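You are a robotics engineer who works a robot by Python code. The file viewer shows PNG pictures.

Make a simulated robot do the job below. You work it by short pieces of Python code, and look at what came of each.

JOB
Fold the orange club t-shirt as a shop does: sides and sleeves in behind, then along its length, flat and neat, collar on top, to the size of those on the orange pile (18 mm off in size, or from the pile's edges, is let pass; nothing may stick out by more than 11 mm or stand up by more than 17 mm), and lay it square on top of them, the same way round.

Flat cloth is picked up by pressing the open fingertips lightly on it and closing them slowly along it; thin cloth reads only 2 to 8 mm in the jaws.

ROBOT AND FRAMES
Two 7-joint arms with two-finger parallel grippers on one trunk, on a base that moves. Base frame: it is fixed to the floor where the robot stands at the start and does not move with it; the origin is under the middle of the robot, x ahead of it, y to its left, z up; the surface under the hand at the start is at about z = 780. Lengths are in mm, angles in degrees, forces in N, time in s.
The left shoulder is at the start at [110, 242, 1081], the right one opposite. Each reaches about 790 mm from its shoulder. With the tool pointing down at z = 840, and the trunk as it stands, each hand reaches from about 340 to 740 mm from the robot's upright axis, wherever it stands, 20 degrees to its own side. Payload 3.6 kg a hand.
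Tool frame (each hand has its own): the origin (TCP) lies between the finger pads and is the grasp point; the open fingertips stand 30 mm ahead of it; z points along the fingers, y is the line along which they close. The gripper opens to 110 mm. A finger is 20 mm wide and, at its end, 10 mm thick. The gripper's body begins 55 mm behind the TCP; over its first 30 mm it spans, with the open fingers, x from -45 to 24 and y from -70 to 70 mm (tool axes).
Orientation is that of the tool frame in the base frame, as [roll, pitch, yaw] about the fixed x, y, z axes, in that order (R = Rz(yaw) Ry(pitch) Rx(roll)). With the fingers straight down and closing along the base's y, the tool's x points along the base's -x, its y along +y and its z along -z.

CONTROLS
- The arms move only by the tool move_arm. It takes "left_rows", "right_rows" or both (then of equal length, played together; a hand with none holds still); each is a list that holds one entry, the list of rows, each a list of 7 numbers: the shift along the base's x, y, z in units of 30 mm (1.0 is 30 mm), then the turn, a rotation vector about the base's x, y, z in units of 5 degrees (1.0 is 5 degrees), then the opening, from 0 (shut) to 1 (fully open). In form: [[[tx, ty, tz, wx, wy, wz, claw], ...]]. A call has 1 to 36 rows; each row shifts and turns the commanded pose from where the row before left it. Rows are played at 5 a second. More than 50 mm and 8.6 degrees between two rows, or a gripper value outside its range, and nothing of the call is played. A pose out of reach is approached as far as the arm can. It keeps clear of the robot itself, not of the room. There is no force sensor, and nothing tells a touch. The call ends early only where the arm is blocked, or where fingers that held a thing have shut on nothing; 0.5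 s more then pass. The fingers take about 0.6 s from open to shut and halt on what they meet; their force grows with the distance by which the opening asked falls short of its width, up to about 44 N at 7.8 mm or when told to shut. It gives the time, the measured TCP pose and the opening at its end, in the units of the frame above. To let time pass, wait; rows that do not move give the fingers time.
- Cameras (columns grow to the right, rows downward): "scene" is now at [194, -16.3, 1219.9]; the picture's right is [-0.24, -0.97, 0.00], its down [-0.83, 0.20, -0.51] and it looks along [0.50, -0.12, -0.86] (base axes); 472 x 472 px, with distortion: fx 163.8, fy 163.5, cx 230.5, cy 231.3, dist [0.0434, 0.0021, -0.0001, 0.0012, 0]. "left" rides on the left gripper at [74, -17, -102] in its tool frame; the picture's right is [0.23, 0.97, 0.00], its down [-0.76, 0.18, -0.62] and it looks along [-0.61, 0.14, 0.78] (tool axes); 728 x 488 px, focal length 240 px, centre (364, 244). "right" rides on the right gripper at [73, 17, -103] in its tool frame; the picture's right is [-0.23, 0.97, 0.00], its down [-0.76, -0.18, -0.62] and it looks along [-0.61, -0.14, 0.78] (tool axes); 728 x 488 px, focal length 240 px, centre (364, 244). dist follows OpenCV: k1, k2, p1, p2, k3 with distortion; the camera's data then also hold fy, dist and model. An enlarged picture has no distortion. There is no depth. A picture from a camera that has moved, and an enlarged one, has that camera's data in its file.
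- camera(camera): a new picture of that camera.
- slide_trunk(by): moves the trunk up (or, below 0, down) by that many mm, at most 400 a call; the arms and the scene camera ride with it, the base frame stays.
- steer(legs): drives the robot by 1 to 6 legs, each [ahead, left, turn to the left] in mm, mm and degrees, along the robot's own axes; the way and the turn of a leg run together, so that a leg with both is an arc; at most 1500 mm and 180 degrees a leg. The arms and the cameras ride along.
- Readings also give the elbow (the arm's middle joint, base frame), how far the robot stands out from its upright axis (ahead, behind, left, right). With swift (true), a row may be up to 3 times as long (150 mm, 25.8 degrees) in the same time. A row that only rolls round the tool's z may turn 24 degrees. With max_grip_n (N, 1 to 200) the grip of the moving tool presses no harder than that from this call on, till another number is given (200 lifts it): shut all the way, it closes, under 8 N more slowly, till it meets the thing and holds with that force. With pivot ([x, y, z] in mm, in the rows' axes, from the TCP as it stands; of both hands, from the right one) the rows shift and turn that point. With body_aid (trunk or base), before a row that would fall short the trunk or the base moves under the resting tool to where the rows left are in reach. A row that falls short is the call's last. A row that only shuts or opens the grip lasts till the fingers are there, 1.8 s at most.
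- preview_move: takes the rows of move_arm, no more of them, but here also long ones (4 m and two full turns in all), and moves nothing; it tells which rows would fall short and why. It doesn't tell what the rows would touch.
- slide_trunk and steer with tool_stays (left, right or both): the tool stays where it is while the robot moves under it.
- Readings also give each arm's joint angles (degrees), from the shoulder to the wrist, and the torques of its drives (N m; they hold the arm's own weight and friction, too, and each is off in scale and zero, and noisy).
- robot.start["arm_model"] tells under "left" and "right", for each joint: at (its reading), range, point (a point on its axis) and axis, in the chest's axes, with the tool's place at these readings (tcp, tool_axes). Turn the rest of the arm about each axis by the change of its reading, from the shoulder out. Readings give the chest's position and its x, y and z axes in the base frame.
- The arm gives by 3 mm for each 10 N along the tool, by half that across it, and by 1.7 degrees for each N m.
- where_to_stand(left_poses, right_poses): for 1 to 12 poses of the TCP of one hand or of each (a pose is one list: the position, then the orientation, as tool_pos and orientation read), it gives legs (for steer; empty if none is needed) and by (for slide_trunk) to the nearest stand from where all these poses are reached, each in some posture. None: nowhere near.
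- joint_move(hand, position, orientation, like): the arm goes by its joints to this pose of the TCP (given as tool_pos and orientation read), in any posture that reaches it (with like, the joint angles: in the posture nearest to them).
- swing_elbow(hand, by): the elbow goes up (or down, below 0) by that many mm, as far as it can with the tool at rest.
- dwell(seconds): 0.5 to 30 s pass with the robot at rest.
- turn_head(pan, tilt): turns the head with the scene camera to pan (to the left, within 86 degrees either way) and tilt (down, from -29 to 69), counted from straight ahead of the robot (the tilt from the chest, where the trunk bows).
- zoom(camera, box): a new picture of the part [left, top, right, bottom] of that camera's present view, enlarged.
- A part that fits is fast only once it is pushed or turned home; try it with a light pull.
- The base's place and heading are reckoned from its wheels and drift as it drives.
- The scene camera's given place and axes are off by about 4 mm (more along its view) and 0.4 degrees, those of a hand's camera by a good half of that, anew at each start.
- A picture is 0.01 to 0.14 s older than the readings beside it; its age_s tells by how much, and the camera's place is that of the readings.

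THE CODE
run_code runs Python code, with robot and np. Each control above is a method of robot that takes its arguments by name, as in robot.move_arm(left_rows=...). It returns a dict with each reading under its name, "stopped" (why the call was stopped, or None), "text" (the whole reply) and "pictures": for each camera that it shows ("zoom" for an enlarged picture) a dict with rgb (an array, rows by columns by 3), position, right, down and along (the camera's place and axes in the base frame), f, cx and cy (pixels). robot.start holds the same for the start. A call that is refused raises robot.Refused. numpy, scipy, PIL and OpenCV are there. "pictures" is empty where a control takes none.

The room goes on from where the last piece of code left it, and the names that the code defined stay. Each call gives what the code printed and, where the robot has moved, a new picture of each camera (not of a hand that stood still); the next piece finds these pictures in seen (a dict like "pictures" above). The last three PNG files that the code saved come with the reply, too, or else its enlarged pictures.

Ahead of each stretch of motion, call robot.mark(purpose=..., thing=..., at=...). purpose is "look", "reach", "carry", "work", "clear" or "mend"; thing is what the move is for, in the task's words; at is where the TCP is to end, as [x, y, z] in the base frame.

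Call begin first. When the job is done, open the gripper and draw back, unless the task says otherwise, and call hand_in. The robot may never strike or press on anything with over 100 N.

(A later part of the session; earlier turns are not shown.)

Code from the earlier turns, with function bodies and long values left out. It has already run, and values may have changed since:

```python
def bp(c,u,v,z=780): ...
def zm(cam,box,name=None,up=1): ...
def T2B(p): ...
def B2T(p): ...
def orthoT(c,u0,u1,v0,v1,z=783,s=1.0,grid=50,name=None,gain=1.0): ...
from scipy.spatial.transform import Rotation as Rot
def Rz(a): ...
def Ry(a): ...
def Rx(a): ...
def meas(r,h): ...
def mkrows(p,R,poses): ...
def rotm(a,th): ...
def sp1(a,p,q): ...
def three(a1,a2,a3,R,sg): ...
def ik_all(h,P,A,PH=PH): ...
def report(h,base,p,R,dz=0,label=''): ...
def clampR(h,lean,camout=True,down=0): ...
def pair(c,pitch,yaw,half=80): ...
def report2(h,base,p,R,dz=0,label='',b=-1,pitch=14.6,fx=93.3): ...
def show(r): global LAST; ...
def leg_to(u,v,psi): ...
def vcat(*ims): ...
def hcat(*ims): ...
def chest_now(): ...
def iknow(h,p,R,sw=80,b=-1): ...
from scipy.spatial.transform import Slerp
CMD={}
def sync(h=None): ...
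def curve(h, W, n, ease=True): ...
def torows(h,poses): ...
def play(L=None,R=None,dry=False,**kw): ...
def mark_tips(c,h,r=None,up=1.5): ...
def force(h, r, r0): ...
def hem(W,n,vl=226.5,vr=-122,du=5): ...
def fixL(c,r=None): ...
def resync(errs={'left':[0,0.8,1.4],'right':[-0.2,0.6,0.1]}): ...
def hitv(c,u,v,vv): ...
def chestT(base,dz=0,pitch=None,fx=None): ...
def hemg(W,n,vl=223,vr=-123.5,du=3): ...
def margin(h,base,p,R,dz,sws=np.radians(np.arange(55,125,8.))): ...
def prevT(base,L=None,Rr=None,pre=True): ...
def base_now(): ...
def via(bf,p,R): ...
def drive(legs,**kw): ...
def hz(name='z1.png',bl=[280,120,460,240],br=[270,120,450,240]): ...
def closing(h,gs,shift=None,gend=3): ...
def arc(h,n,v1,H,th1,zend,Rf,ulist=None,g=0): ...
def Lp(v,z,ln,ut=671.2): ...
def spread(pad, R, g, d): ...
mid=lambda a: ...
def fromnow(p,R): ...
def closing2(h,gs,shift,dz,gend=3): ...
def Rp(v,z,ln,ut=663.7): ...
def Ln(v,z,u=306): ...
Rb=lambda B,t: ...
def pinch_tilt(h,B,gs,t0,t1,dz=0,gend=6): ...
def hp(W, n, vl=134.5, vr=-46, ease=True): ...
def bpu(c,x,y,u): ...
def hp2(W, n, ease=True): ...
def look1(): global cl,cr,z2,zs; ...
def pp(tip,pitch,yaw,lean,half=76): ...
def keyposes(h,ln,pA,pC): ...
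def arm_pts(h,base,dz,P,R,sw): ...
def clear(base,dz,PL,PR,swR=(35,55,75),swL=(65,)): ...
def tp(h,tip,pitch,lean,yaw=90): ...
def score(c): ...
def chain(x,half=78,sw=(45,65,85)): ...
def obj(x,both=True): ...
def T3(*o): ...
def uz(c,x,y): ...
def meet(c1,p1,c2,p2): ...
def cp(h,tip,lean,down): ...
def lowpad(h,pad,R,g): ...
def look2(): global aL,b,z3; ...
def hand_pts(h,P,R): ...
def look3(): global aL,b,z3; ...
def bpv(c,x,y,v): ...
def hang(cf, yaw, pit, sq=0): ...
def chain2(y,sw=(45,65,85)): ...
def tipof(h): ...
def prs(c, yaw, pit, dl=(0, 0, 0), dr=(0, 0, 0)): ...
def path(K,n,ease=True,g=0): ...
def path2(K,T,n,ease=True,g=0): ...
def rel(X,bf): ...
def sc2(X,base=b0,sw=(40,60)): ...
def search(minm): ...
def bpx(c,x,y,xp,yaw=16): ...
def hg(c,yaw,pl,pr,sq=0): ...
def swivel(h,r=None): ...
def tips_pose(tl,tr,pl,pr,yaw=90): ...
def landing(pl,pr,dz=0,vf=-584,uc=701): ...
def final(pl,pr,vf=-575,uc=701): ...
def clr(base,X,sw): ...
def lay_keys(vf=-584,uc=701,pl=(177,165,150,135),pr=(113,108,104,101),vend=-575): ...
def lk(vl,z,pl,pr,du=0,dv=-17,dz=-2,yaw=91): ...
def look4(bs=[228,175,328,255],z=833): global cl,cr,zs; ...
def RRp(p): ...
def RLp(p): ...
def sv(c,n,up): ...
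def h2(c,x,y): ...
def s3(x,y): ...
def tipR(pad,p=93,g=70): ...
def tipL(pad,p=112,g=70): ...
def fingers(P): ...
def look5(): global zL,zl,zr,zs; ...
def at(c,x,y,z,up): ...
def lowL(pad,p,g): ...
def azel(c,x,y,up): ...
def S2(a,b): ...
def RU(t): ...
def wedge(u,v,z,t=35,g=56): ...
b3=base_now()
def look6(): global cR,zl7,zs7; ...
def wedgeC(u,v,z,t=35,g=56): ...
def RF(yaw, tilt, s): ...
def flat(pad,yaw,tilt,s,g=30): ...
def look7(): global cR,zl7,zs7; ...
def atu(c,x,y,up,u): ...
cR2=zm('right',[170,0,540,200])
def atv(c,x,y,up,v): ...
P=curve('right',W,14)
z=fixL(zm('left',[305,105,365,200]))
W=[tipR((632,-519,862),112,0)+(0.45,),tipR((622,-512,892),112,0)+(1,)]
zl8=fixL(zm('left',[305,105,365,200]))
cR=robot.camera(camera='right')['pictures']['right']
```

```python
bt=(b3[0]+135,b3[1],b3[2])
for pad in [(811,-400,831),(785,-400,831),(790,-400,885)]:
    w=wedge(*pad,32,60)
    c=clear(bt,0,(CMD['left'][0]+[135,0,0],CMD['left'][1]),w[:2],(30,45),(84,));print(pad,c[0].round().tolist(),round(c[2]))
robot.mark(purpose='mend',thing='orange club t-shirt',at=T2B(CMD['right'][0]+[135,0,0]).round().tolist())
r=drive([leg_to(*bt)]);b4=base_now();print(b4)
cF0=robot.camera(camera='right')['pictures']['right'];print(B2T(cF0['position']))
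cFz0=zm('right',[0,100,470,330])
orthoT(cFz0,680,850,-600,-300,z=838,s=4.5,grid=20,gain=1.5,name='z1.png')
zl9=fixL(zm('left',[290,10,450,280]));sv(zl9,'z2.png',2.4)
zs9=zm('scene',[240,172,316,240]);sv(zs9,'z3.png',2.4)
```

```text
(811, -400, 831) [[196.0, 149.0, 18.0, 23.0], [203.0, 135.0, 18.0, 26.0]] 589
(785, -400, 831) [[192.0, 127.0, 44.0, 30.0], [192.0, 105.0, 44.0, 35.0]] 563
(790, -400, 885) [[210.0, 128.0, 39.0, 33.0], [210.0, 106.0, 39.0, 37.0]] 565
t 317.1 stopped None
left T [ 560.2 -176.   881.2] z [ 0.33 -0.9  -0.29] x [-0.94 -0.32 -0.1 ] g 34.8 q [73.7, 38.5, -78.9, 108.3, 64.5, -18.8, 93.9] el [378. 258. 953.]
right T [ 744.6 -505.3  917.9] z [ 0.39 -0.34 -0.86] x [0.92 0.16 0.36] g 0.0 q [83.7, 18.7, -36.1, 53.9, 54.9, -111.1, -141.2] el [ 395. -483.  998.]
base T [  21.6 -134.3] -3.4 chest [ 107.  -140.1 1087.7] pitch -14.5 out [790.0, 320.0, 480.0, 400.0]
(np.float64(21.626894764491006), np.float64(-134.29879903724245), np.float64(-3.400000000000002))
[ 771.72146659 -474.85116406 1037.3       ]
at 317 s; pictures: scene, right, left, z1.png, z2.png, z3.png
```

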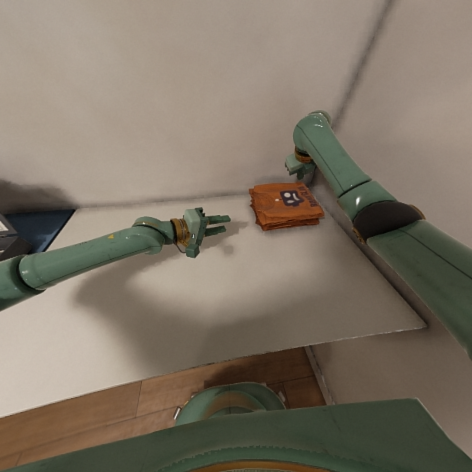

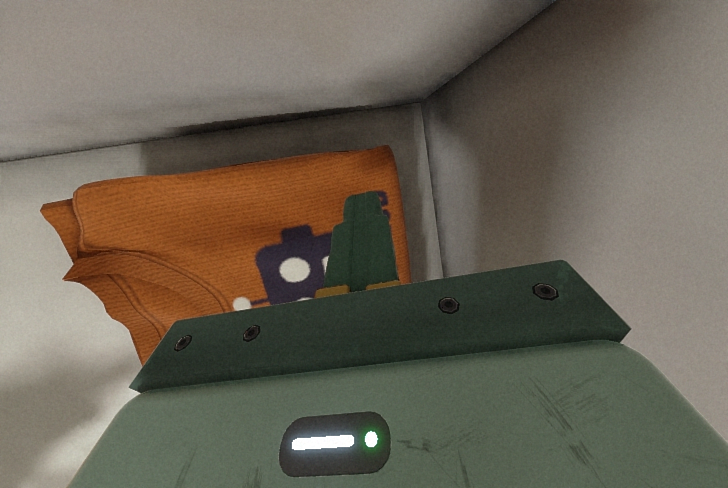

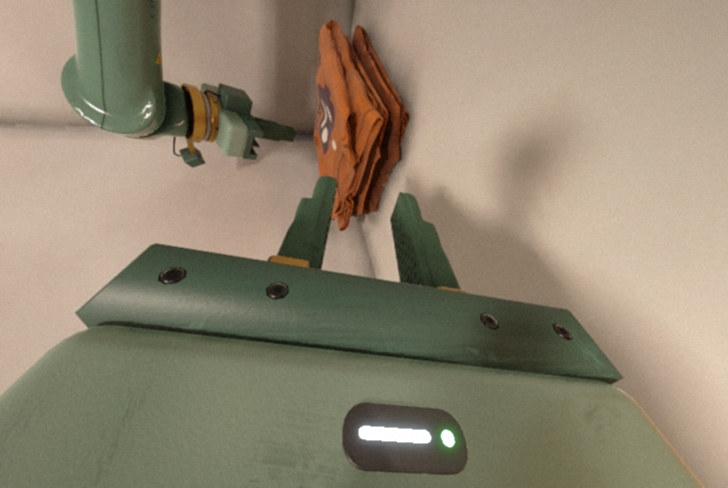

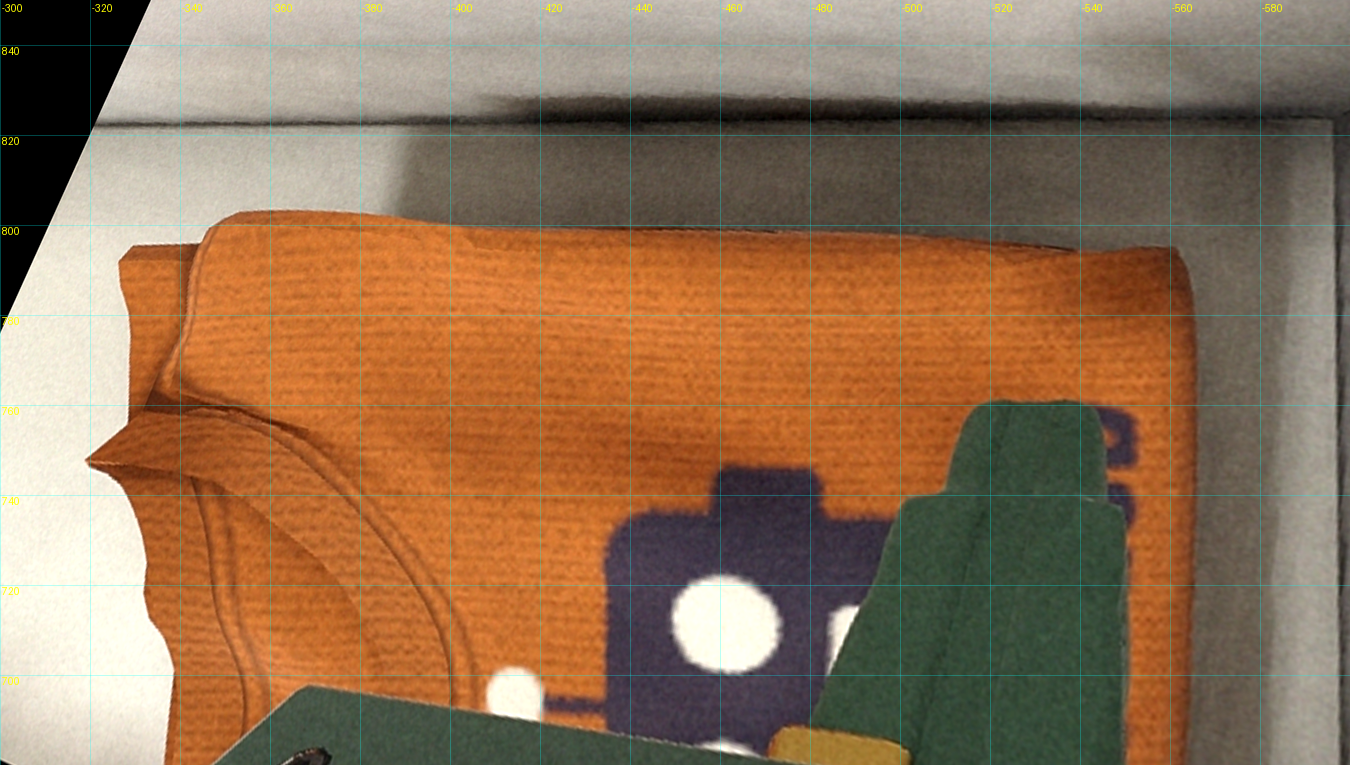

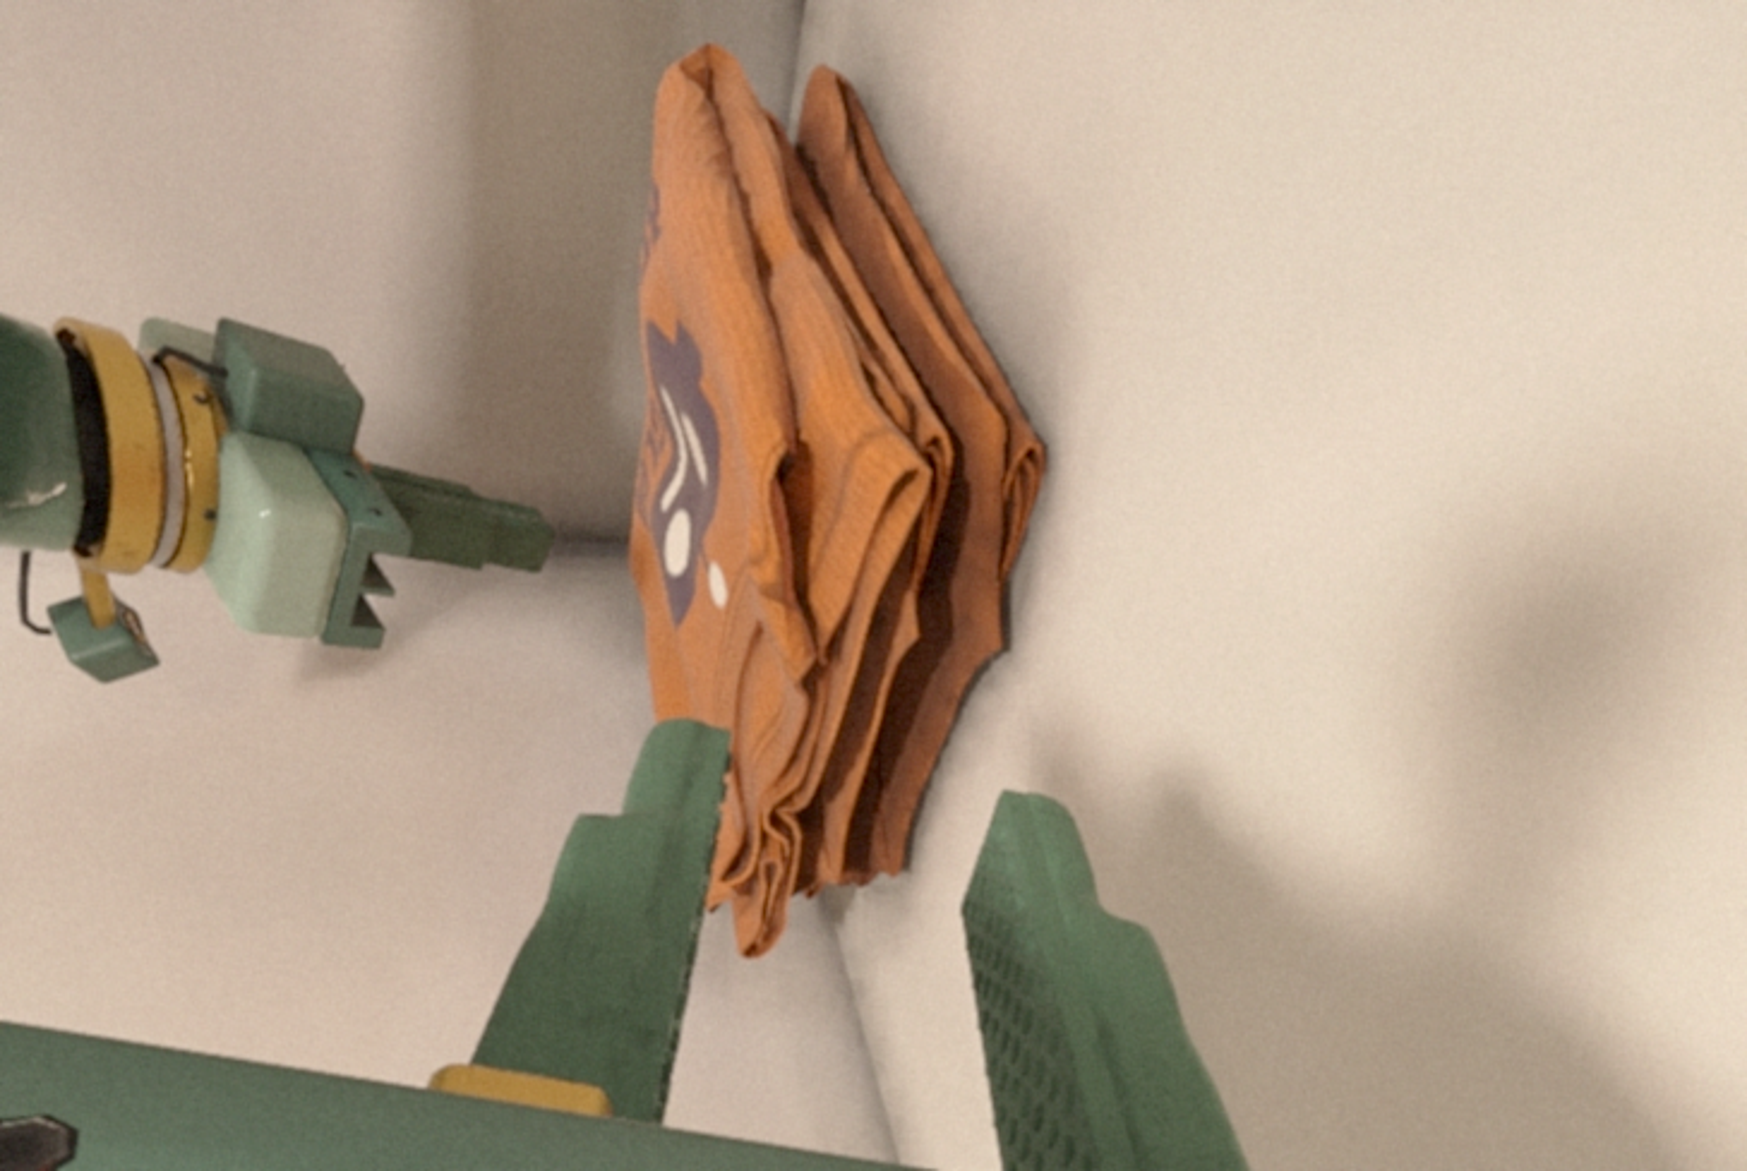

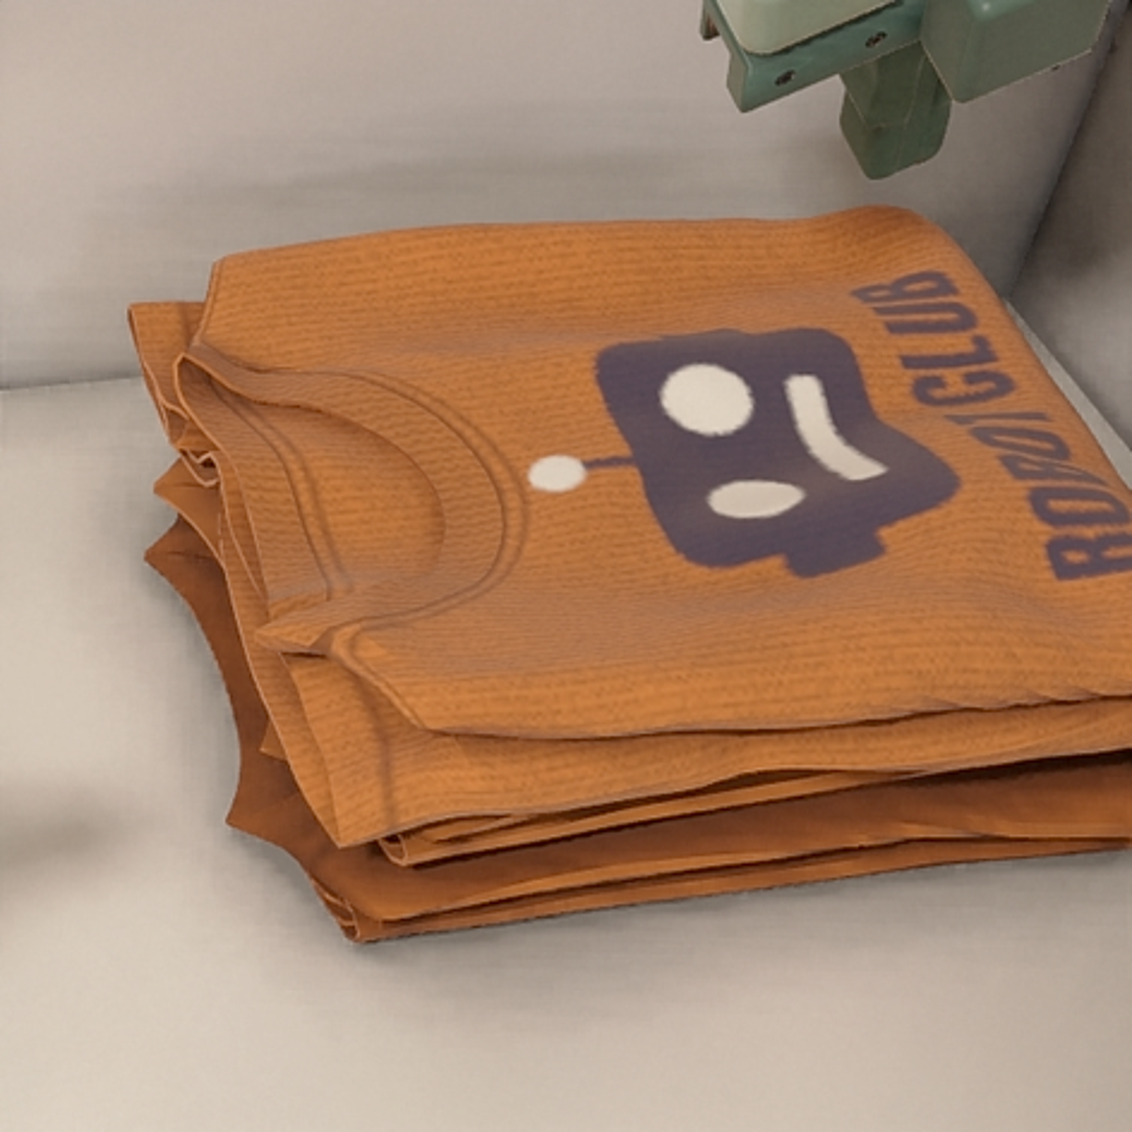

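```python
w=wedge(812,-403,832,35,64)
W=[(np.array([770,-440,912.]),Slerp([0,1],Rot.from_matrix([CMD['right'][1],w[1]]))(0.65).as_matrix(),0.4,0.4),wedge(812,-404,868,35,64)+(0.72,),w+(1,)]
P=curve('right',W,14)
for q in P[::2]+[P[-1]]:
    c=clr(b4,{'left':CMD['left'][:2],'right':q[:2]},(35,));print(c[0].round().tolist(),round(c[2]),fingers(q))
play(R=P,dry=True)
```

```text
[[251.0, 84.0, 48.0, 32.0]] 555 [([758.0, -517.0, 895.0], np.float64(889.5)), ([758.0, -506.0, 891.0], np.float64(885.1))]
[[242.0, 94.0, 46.0, 33.0]] 554 [([767.0, -497.0, 895.0], np.float64(889.6)), ([767.0, -471.0, 888.0], np.float64(882.0))]
[[230.0, 100.0, 43.0, 34.0]] 554 [([780.0, -477.0, 892.0], np.float64(886.5)), ([780.0, -432.0, 884.0], np.float64(878.3))]
[[222.0, 110.0, 35.0, 33.0]] 560 [([795.0, -458.0, 886.0], np.float64(879.8)), ([795.0, -398.0, 880.0], np.float64(874.2))]
[[213.0, 121.0, 25.0, 31.0]] 568 [([811.0, -442.0, 872.0], np.float64(866.7)), ([811.0, -371.0, 871.0], np.float64(865.2))]
[[206.0, 121.0, 25.0, 30.0]] 569 [([812.0, -440.0, 855.0], np.float64(848.9)), ([812.0, -366.0, 855.0], np.float64(848.9))]
[[198.0, 123.0, 25.0, 29.0]] 571 [([812.0, -440.0, 835.0], np.float64(829.0)), ([812.0, -366.0, 835.0], np.float64(829.0))]
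[[197.0, 123.0, 25.0, 28.0]] 571 [([812.0, -440.0, 832.0], np.float64(826.3)), ([812.0, -366.0, 832.0], np.float64(826.3))]
PREVIEW every row is in reach
at 317 s; pictures: scene
```

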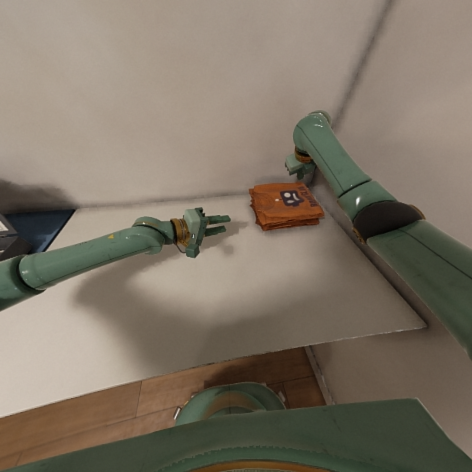

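```python
w=wedge(817,-403,832,34,64)
W=[(np.array([772,-440,912.]),Slerp([0,1],Rot.from_matrix([CMD['right'][1],w[1]]))(0.65).as_matrix(),0.4,0.4),wedge(816,-404,868,34,64)+(0.72,),w+(1,)]
P=curve('right',W,14)
print(clr(b4,{'left':CMD['left'][:2],'right':P[-1][:2]},(35,))[0].round())
robot.mark(purpose='mend',thing='orange club t-shirt',at=T2B(w[0]).round().tolist())
r=play(R=P);rG=r
def look8():
    global cR,zl9,zs9
    cR=zm('right',[130,110,640,330])
    orthoT(cR,720,850,-600,-300,z=835,s=4.5,grid=20,gain=1.6,name='z1.png');print(B2T(cR['position']))
    zl9=fixL(zm('left',[290,80,400,260]));sv(zl9,'z2.png',2.4)
    zs9=zm('scene',[240,172,330,240]);sv(zs9,'z3.png',2.4)
look8()
```

```text
[[198. 130.  17.  27.]]
t 320.8 stopped None
left T [ 560.4 -175.9  880.9] z [ 0.33 -0.9  -0.29] x [-0.94 -0.32 -0.1 ] g 34.8 q [73.6, 38.5, -78.9, 108.3, 64.5, -18.8, 93.9] el [378. 258. 953.]
right T [ 800.1 -403.9  857.4] z [ 0.56 -0.   -0.83] x [ 0.83 -0.    0.56] g 64.3 q [82.7, 9.5, -34.6, 38.7, 52.1, -78.0, -147.5] el [ 406. -435.  990.]
base T [  21.5 -134.2] -3.4 chest [ 107.3 -140.  1087.6] pitch -14.5 out [830.0, 320.0, 480.0, 350.0]
 err left [-0.2  2.8  0.6] [0. 0. 0.] tq [12.53, 0.31, 7.8, 3.41, -0.04, 0.75, -0.01]
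 err right [-0.2 -0.9  0.5] [ 0.1 -0.1 -0.1] tq [19.99, 0.19, 2.6, 5.57, -0.03, 0.39, -0.01]
[ 802.54161537 -421.43151946  982.4       ]
at 321 s; pictures: scene, right, z1.png, z2.png, z3.png
```

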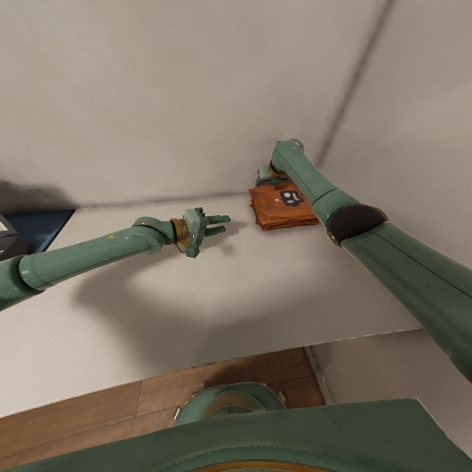

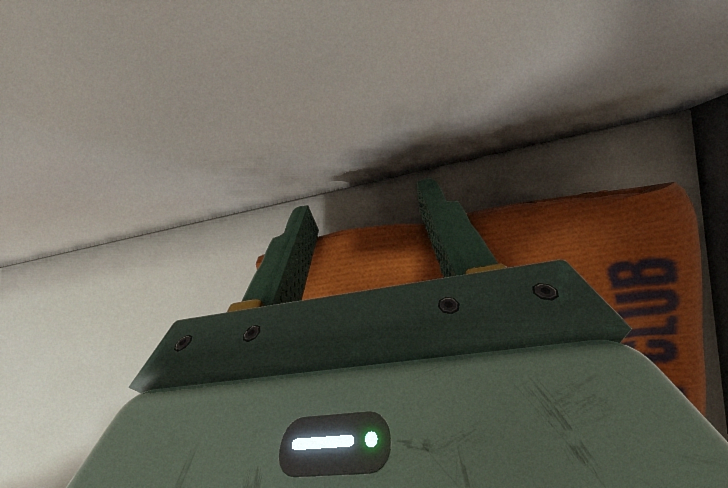

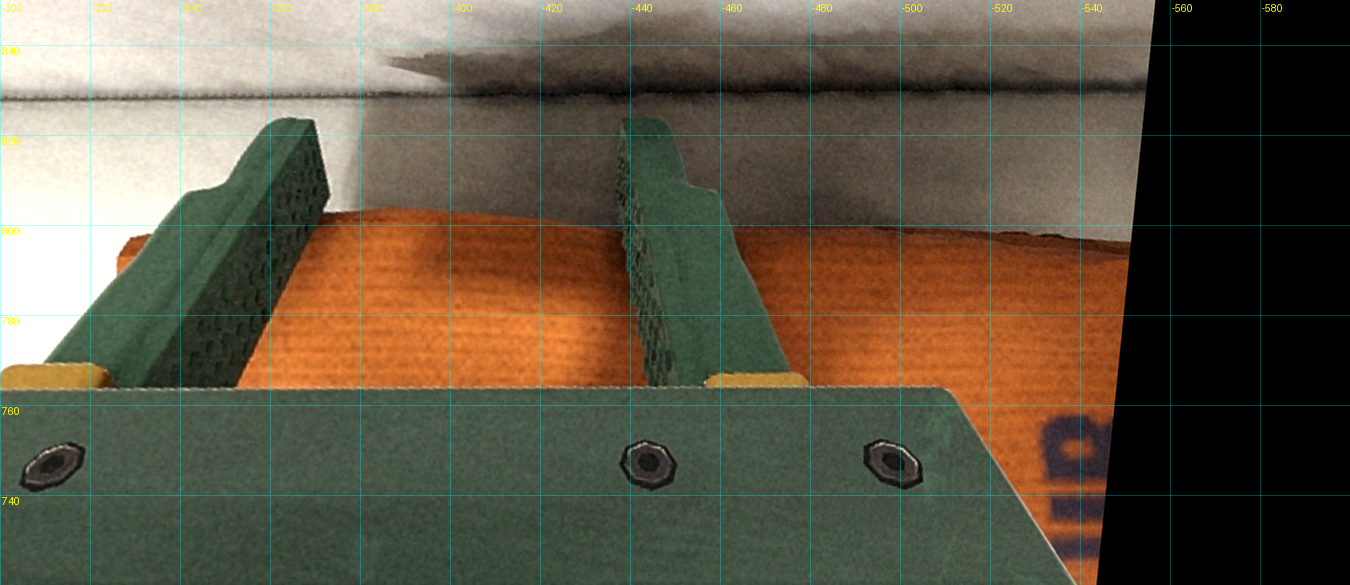

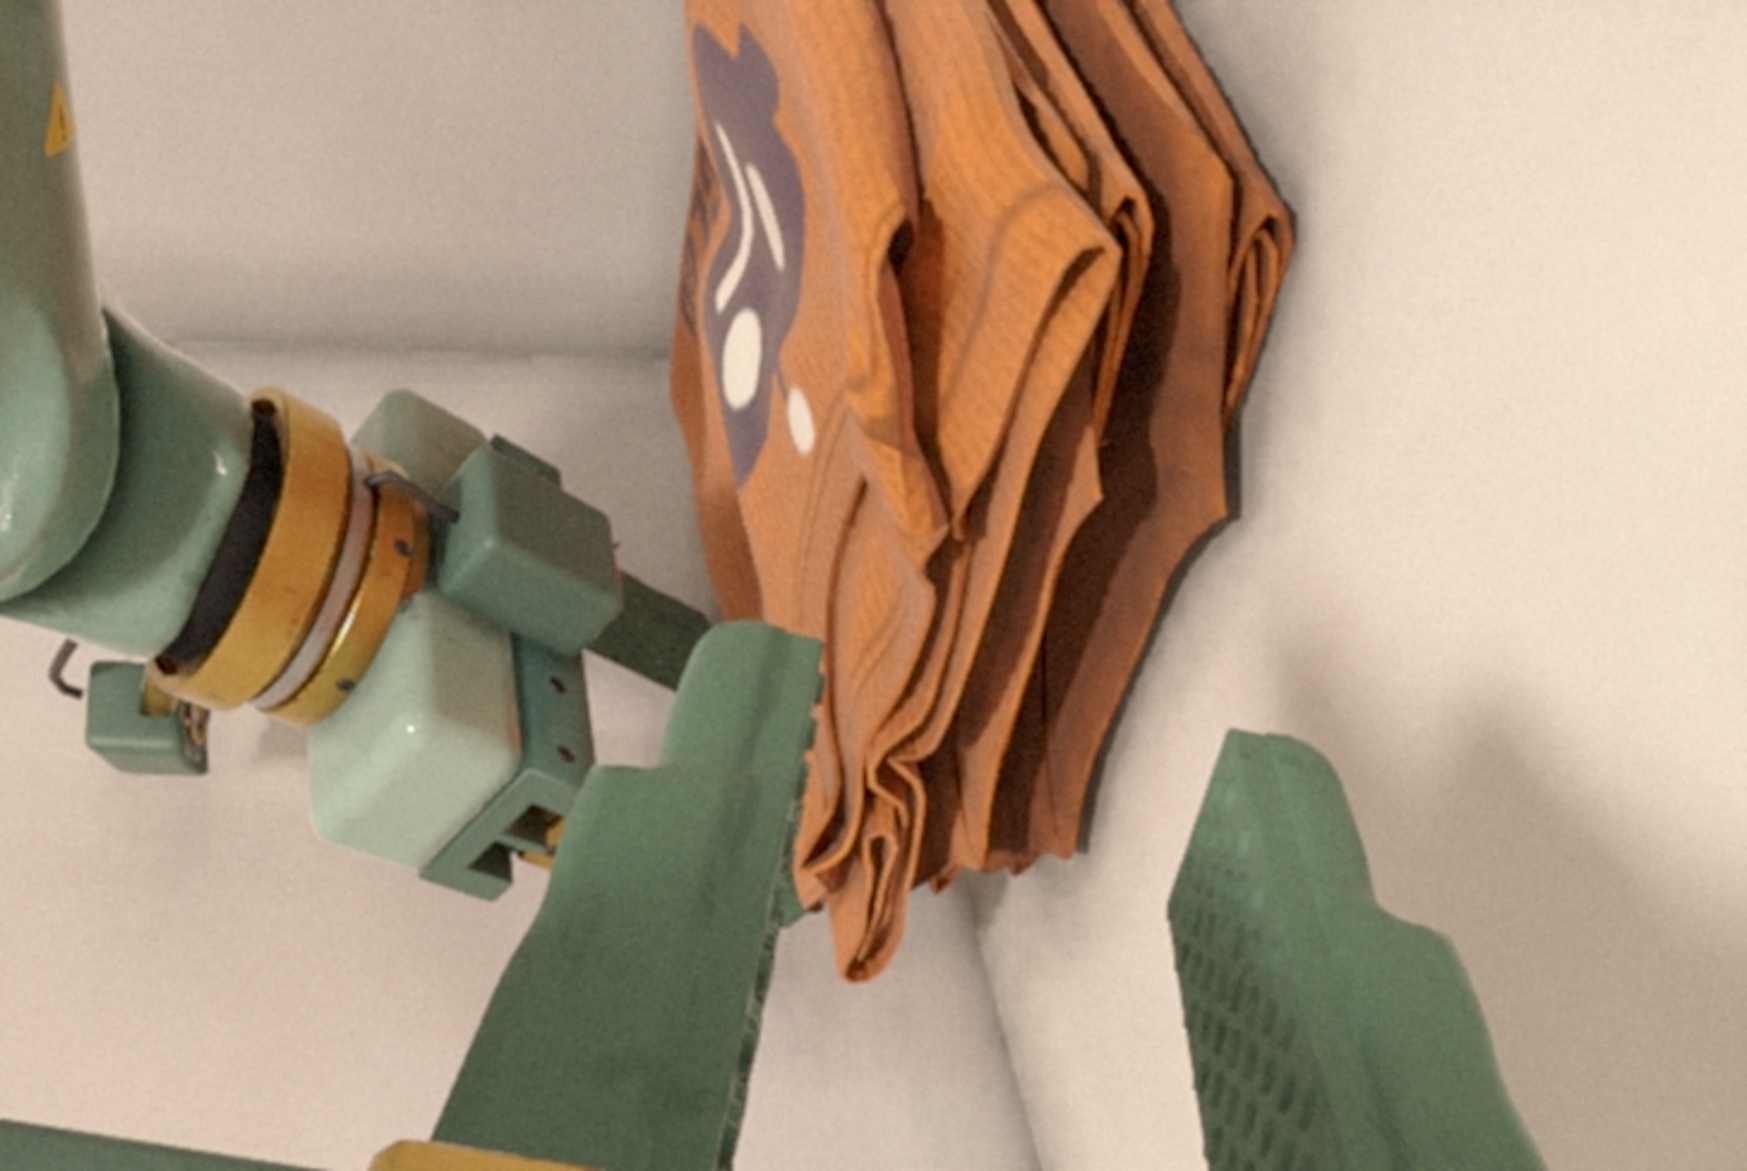

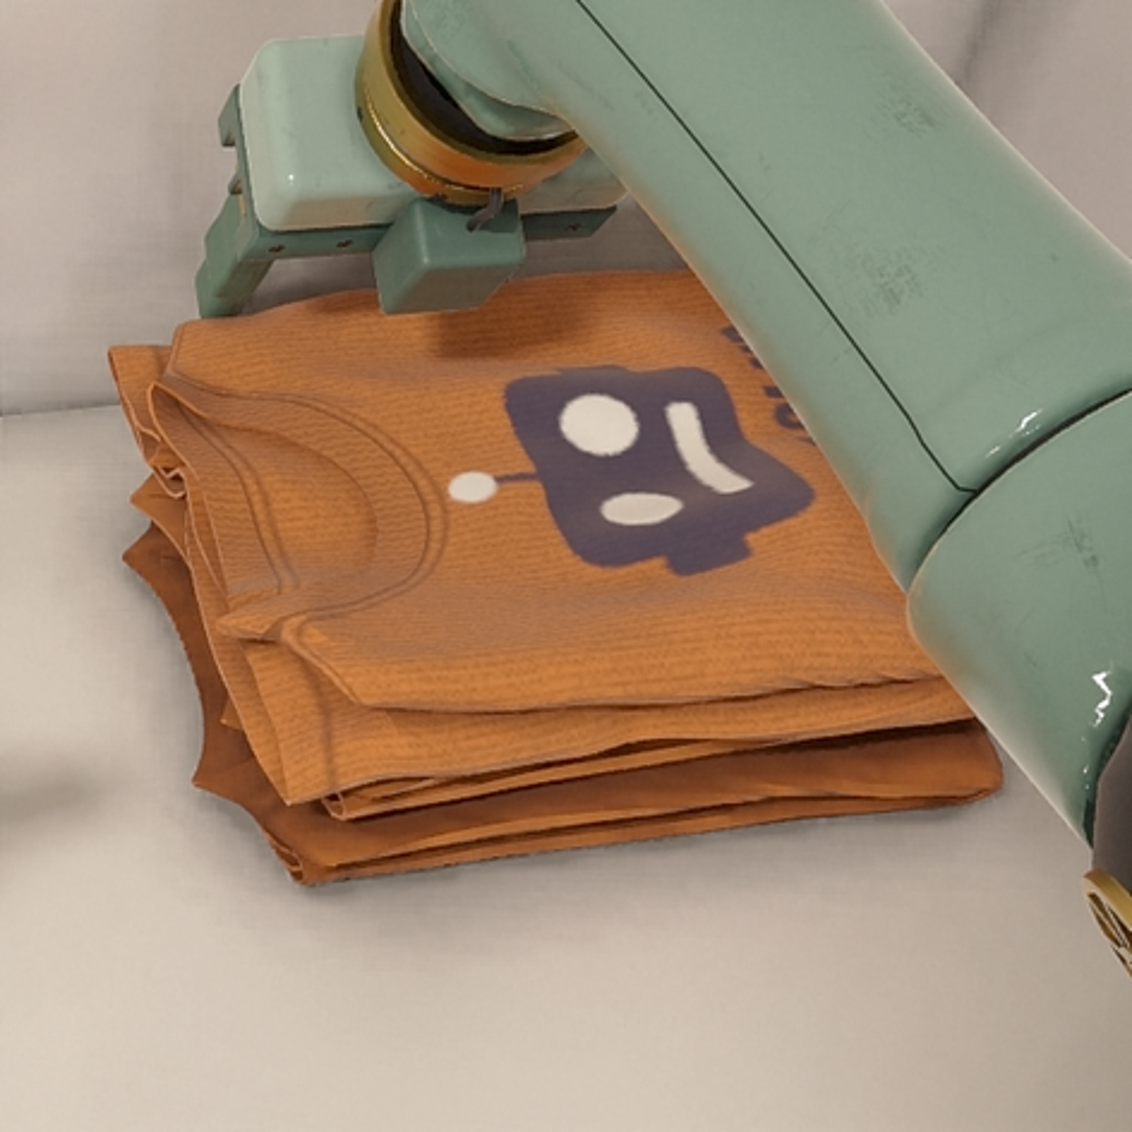

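```python
w=wedge(793,-403,832,34,64)
robot.mark(purpose='mend',thing='orange club t-shirt',at=T2B(w[0]).round().tolist())
r=play(R=curve('right',[w],8));print('F',force('right',r,rG))
look8()
```

```text
t 322.9 stopped None
left T [ 560.4 -175.9  880.8] z [ 0.33 -0.9  -0.29] x [-0.94 -0.32 -0.1 ] g 34.8 q [73.6, 38.5, -78.9, 108.3, 64.5, -18.8, 93.9] el [378. 259. 953.]
right T [ 776.2 -404.1  856.6] z [ 0.56  0.   -0.83] x [ 0.83 -0.    0.56] g 64.1 q [76.3, 13.7, -33.6, 53.6, 53.8, -86.0, -140.4] el [ 390. -457.  959.]
base T [  21.5 -134.2] -3.4 chest [ 107.2 -140.  1087.6] pitch -14.5 out [800.0, 320.0, 480.0, 370.0]
 err left [-0.2  2.8  0.5] [0. 0. 0.] tq [12.4, 0.35, 7.98, 3.43, -0.07, 0.76, 0.0]
 err right [-0.1 -1.1 -0.3] [ 0.2 -0.2 -0.1] tq [18.37, 1.33, 3.12, 5.16, -0.02, 0.23, 0.03]
F [0.1 0.5 1.6]
[ 778.58562019 -421.41434721  981.7       ]
at 323 s; pictures: scene, right, z1.png, z2.png, z3.png
```

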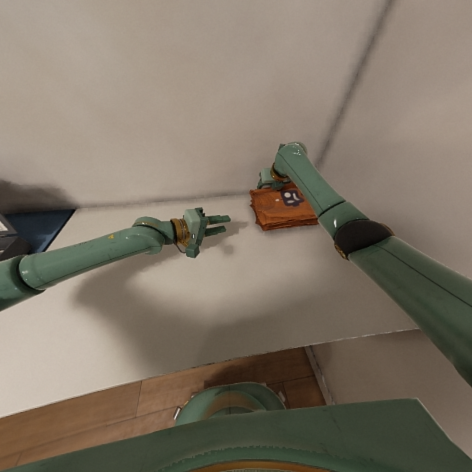

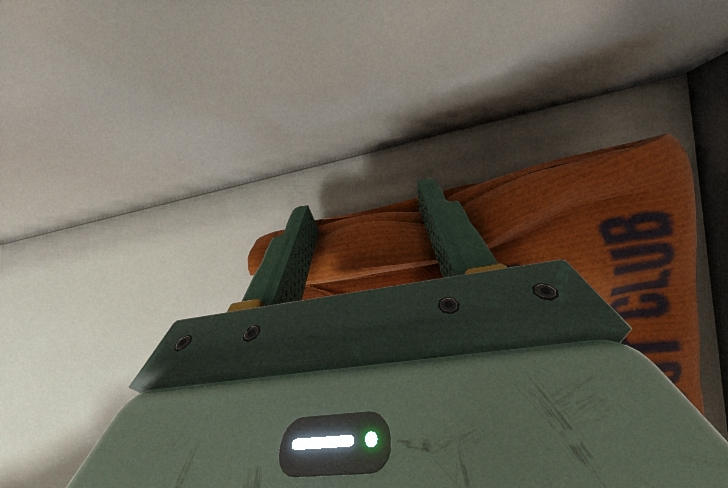

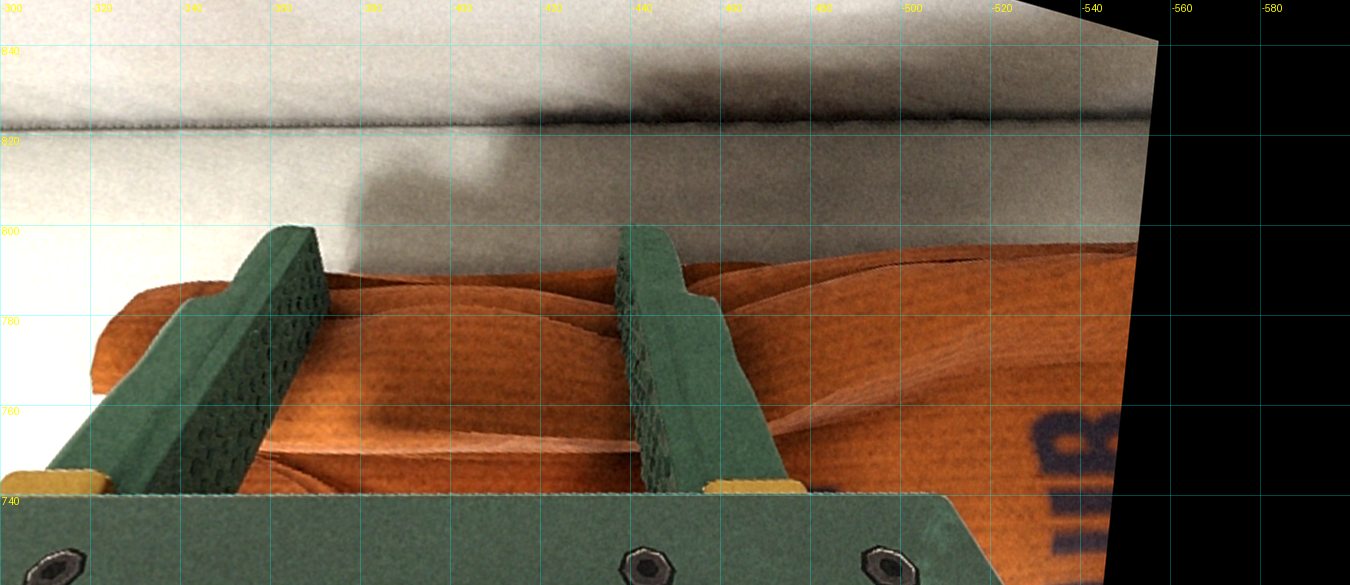

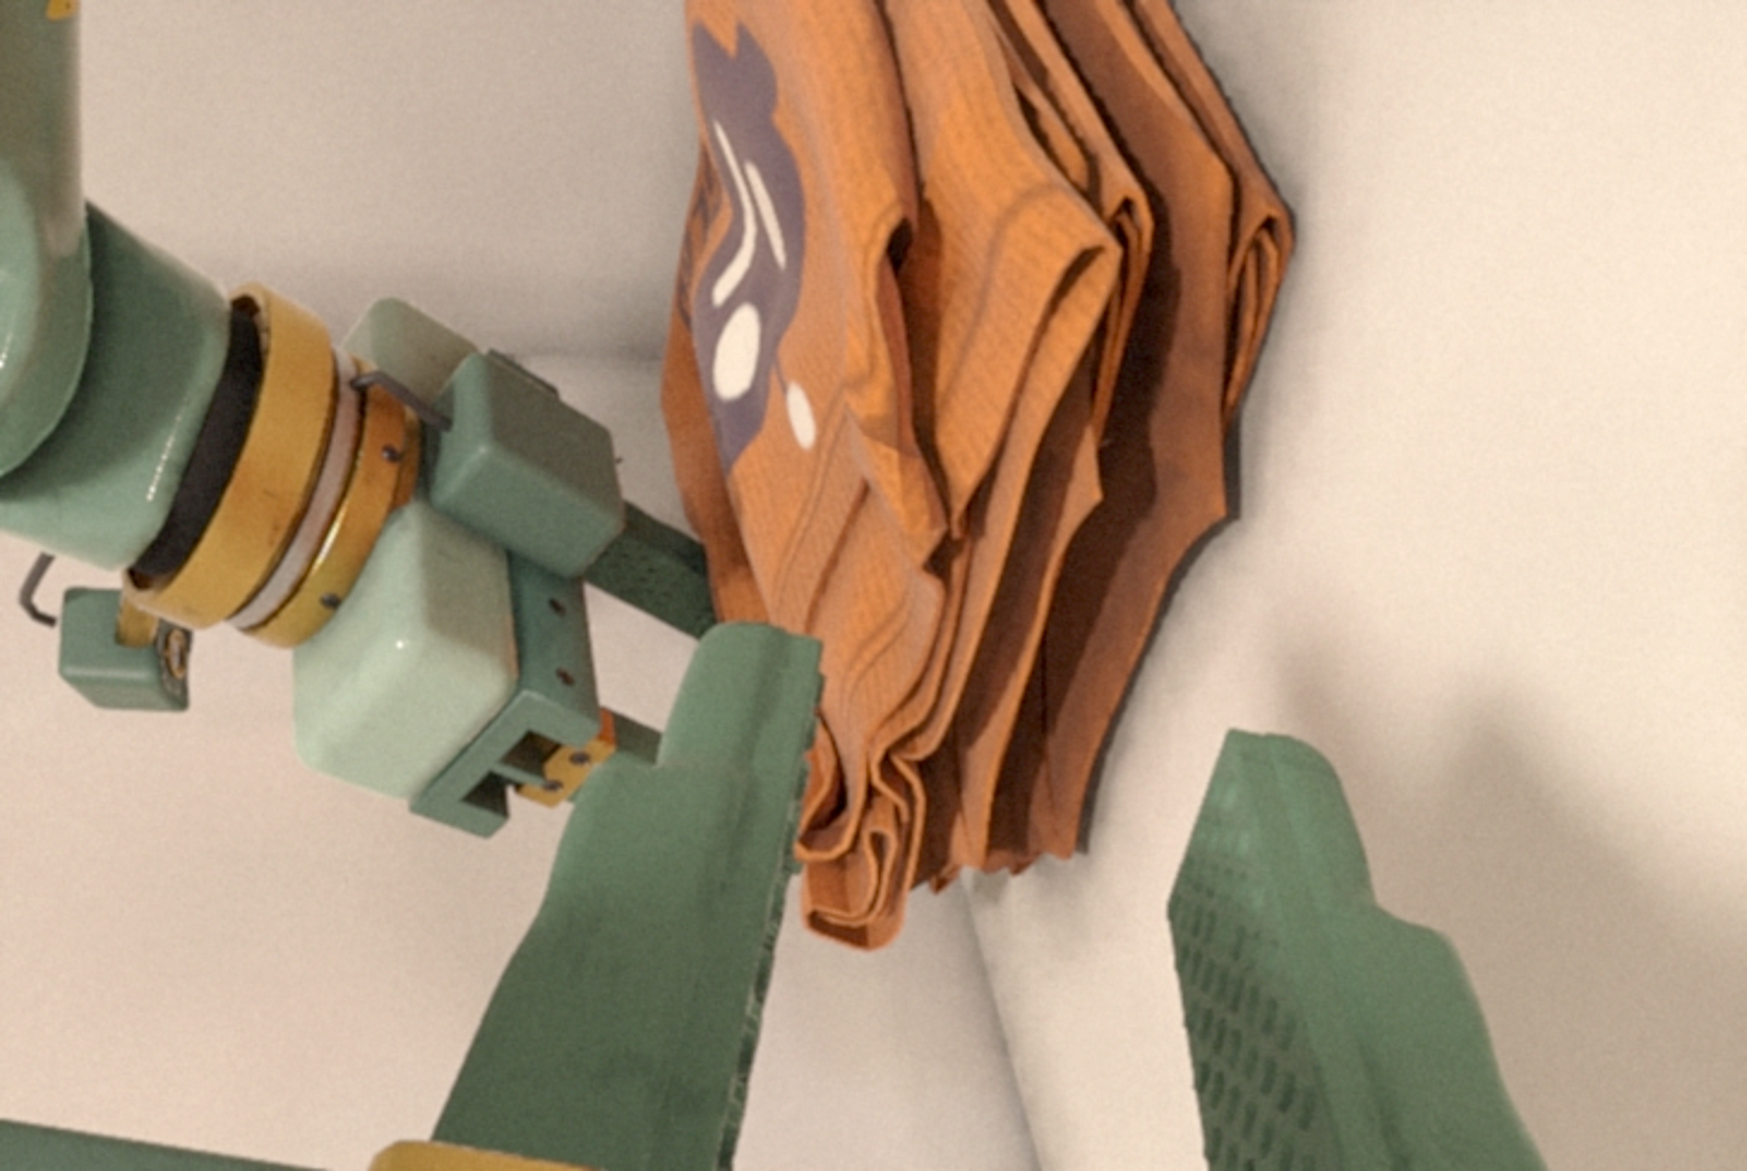

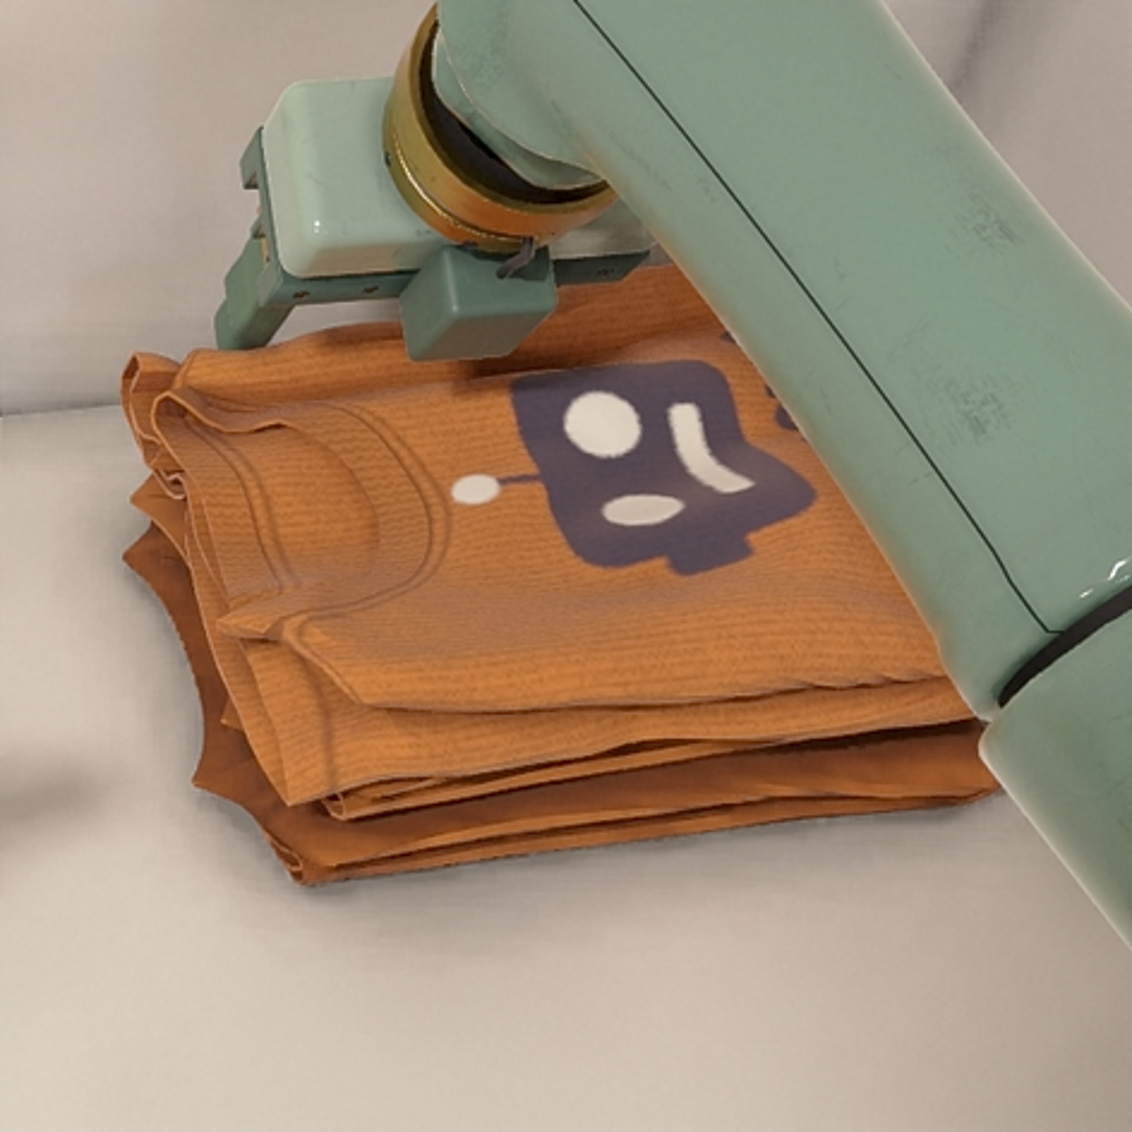

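```python
import inspect
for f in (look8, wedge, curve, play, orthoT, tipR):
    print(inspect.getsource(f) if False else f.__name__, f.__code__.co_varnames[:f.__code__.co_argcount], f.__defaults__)
print(CMD)
P=wedge(793,-403,832,34,64); print(P)
```

```text
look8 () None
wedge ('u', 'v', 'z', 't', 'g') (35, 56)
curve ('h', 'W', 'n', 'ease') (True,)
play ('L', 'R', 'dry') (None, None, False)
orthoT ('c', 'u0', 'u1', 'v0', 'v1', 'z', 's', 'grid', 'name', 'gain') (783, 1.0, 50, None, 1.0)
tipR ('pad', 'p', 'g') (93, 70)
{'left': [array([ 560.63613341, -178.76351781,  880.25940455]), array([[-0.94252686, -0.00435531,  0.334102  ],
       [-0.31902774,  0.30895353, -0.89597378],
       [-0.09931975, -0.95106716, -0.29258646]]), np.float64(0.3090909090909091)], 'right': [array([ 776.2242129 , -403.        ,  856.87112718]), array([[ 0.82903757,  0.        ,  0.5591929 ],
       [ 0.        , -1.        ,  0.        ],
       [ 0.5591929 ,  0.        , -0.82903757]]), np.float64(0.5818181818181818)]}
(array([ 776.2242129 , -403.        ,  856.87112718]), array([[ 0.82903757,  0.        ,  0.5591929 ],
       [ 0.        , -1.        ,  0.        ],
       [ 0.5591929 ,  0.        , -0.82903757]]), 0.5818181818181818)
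at 323 s; pictures: none, as the robot has not moved
```

```python
P1=wedge(795,-403,887,34,64)
robot.mark(purpose="clear", thing="orange club t-shirt", at=[float(x) for x in T2B(P1[0])])
R=curve('right',[P1],4)
r=play(R=R)
print(r['stopped'] if r else r)
look8()
```

```text
t 324.2 stopped None
left T [ 560.3 -176.   880.8] z [ 0.33 -0.9  -0.29] x [-0.94 -0.32 -0.1 ] g 34.8 q [73.6, 38.5, -78.9, 108.3, 64.5, -18.8, 93.9] el [378. 258. 953.]
right T [ 777.  -403.7  912.5] z [ 0.56 -0.   -0.83] x [ 0.83 -0.    0.56] g 64.3 q [81.0, 13.4, -31.9, 55.3, 57.5, -94.6, -137.4] el [ 398. -457.  983.]
base T [  21.5 -134.2] -3.4 chest [ 107.2 -140.  1087.6] pitch -14.5 out [800.0, 320.0, 480.0, 370.0]
 err left [-0.3  2.8  0.5] [0. 0. 0.] tq [12.66, 0.34, 8.07, 3.41, -0.05, 0.7, 0.01]
 err right [-1.3 -0.7  0.6] [ 0.1 -0.2 -0.1] tq [19.66, 0.92, 3.49, 5.29, -0.05, 0.35, 0.03]
None
[ 779.44988451 -421.16325521 1037.5       ]
at 324 s; pictures: scene, right, z1.png, z2.png, z3.png
```

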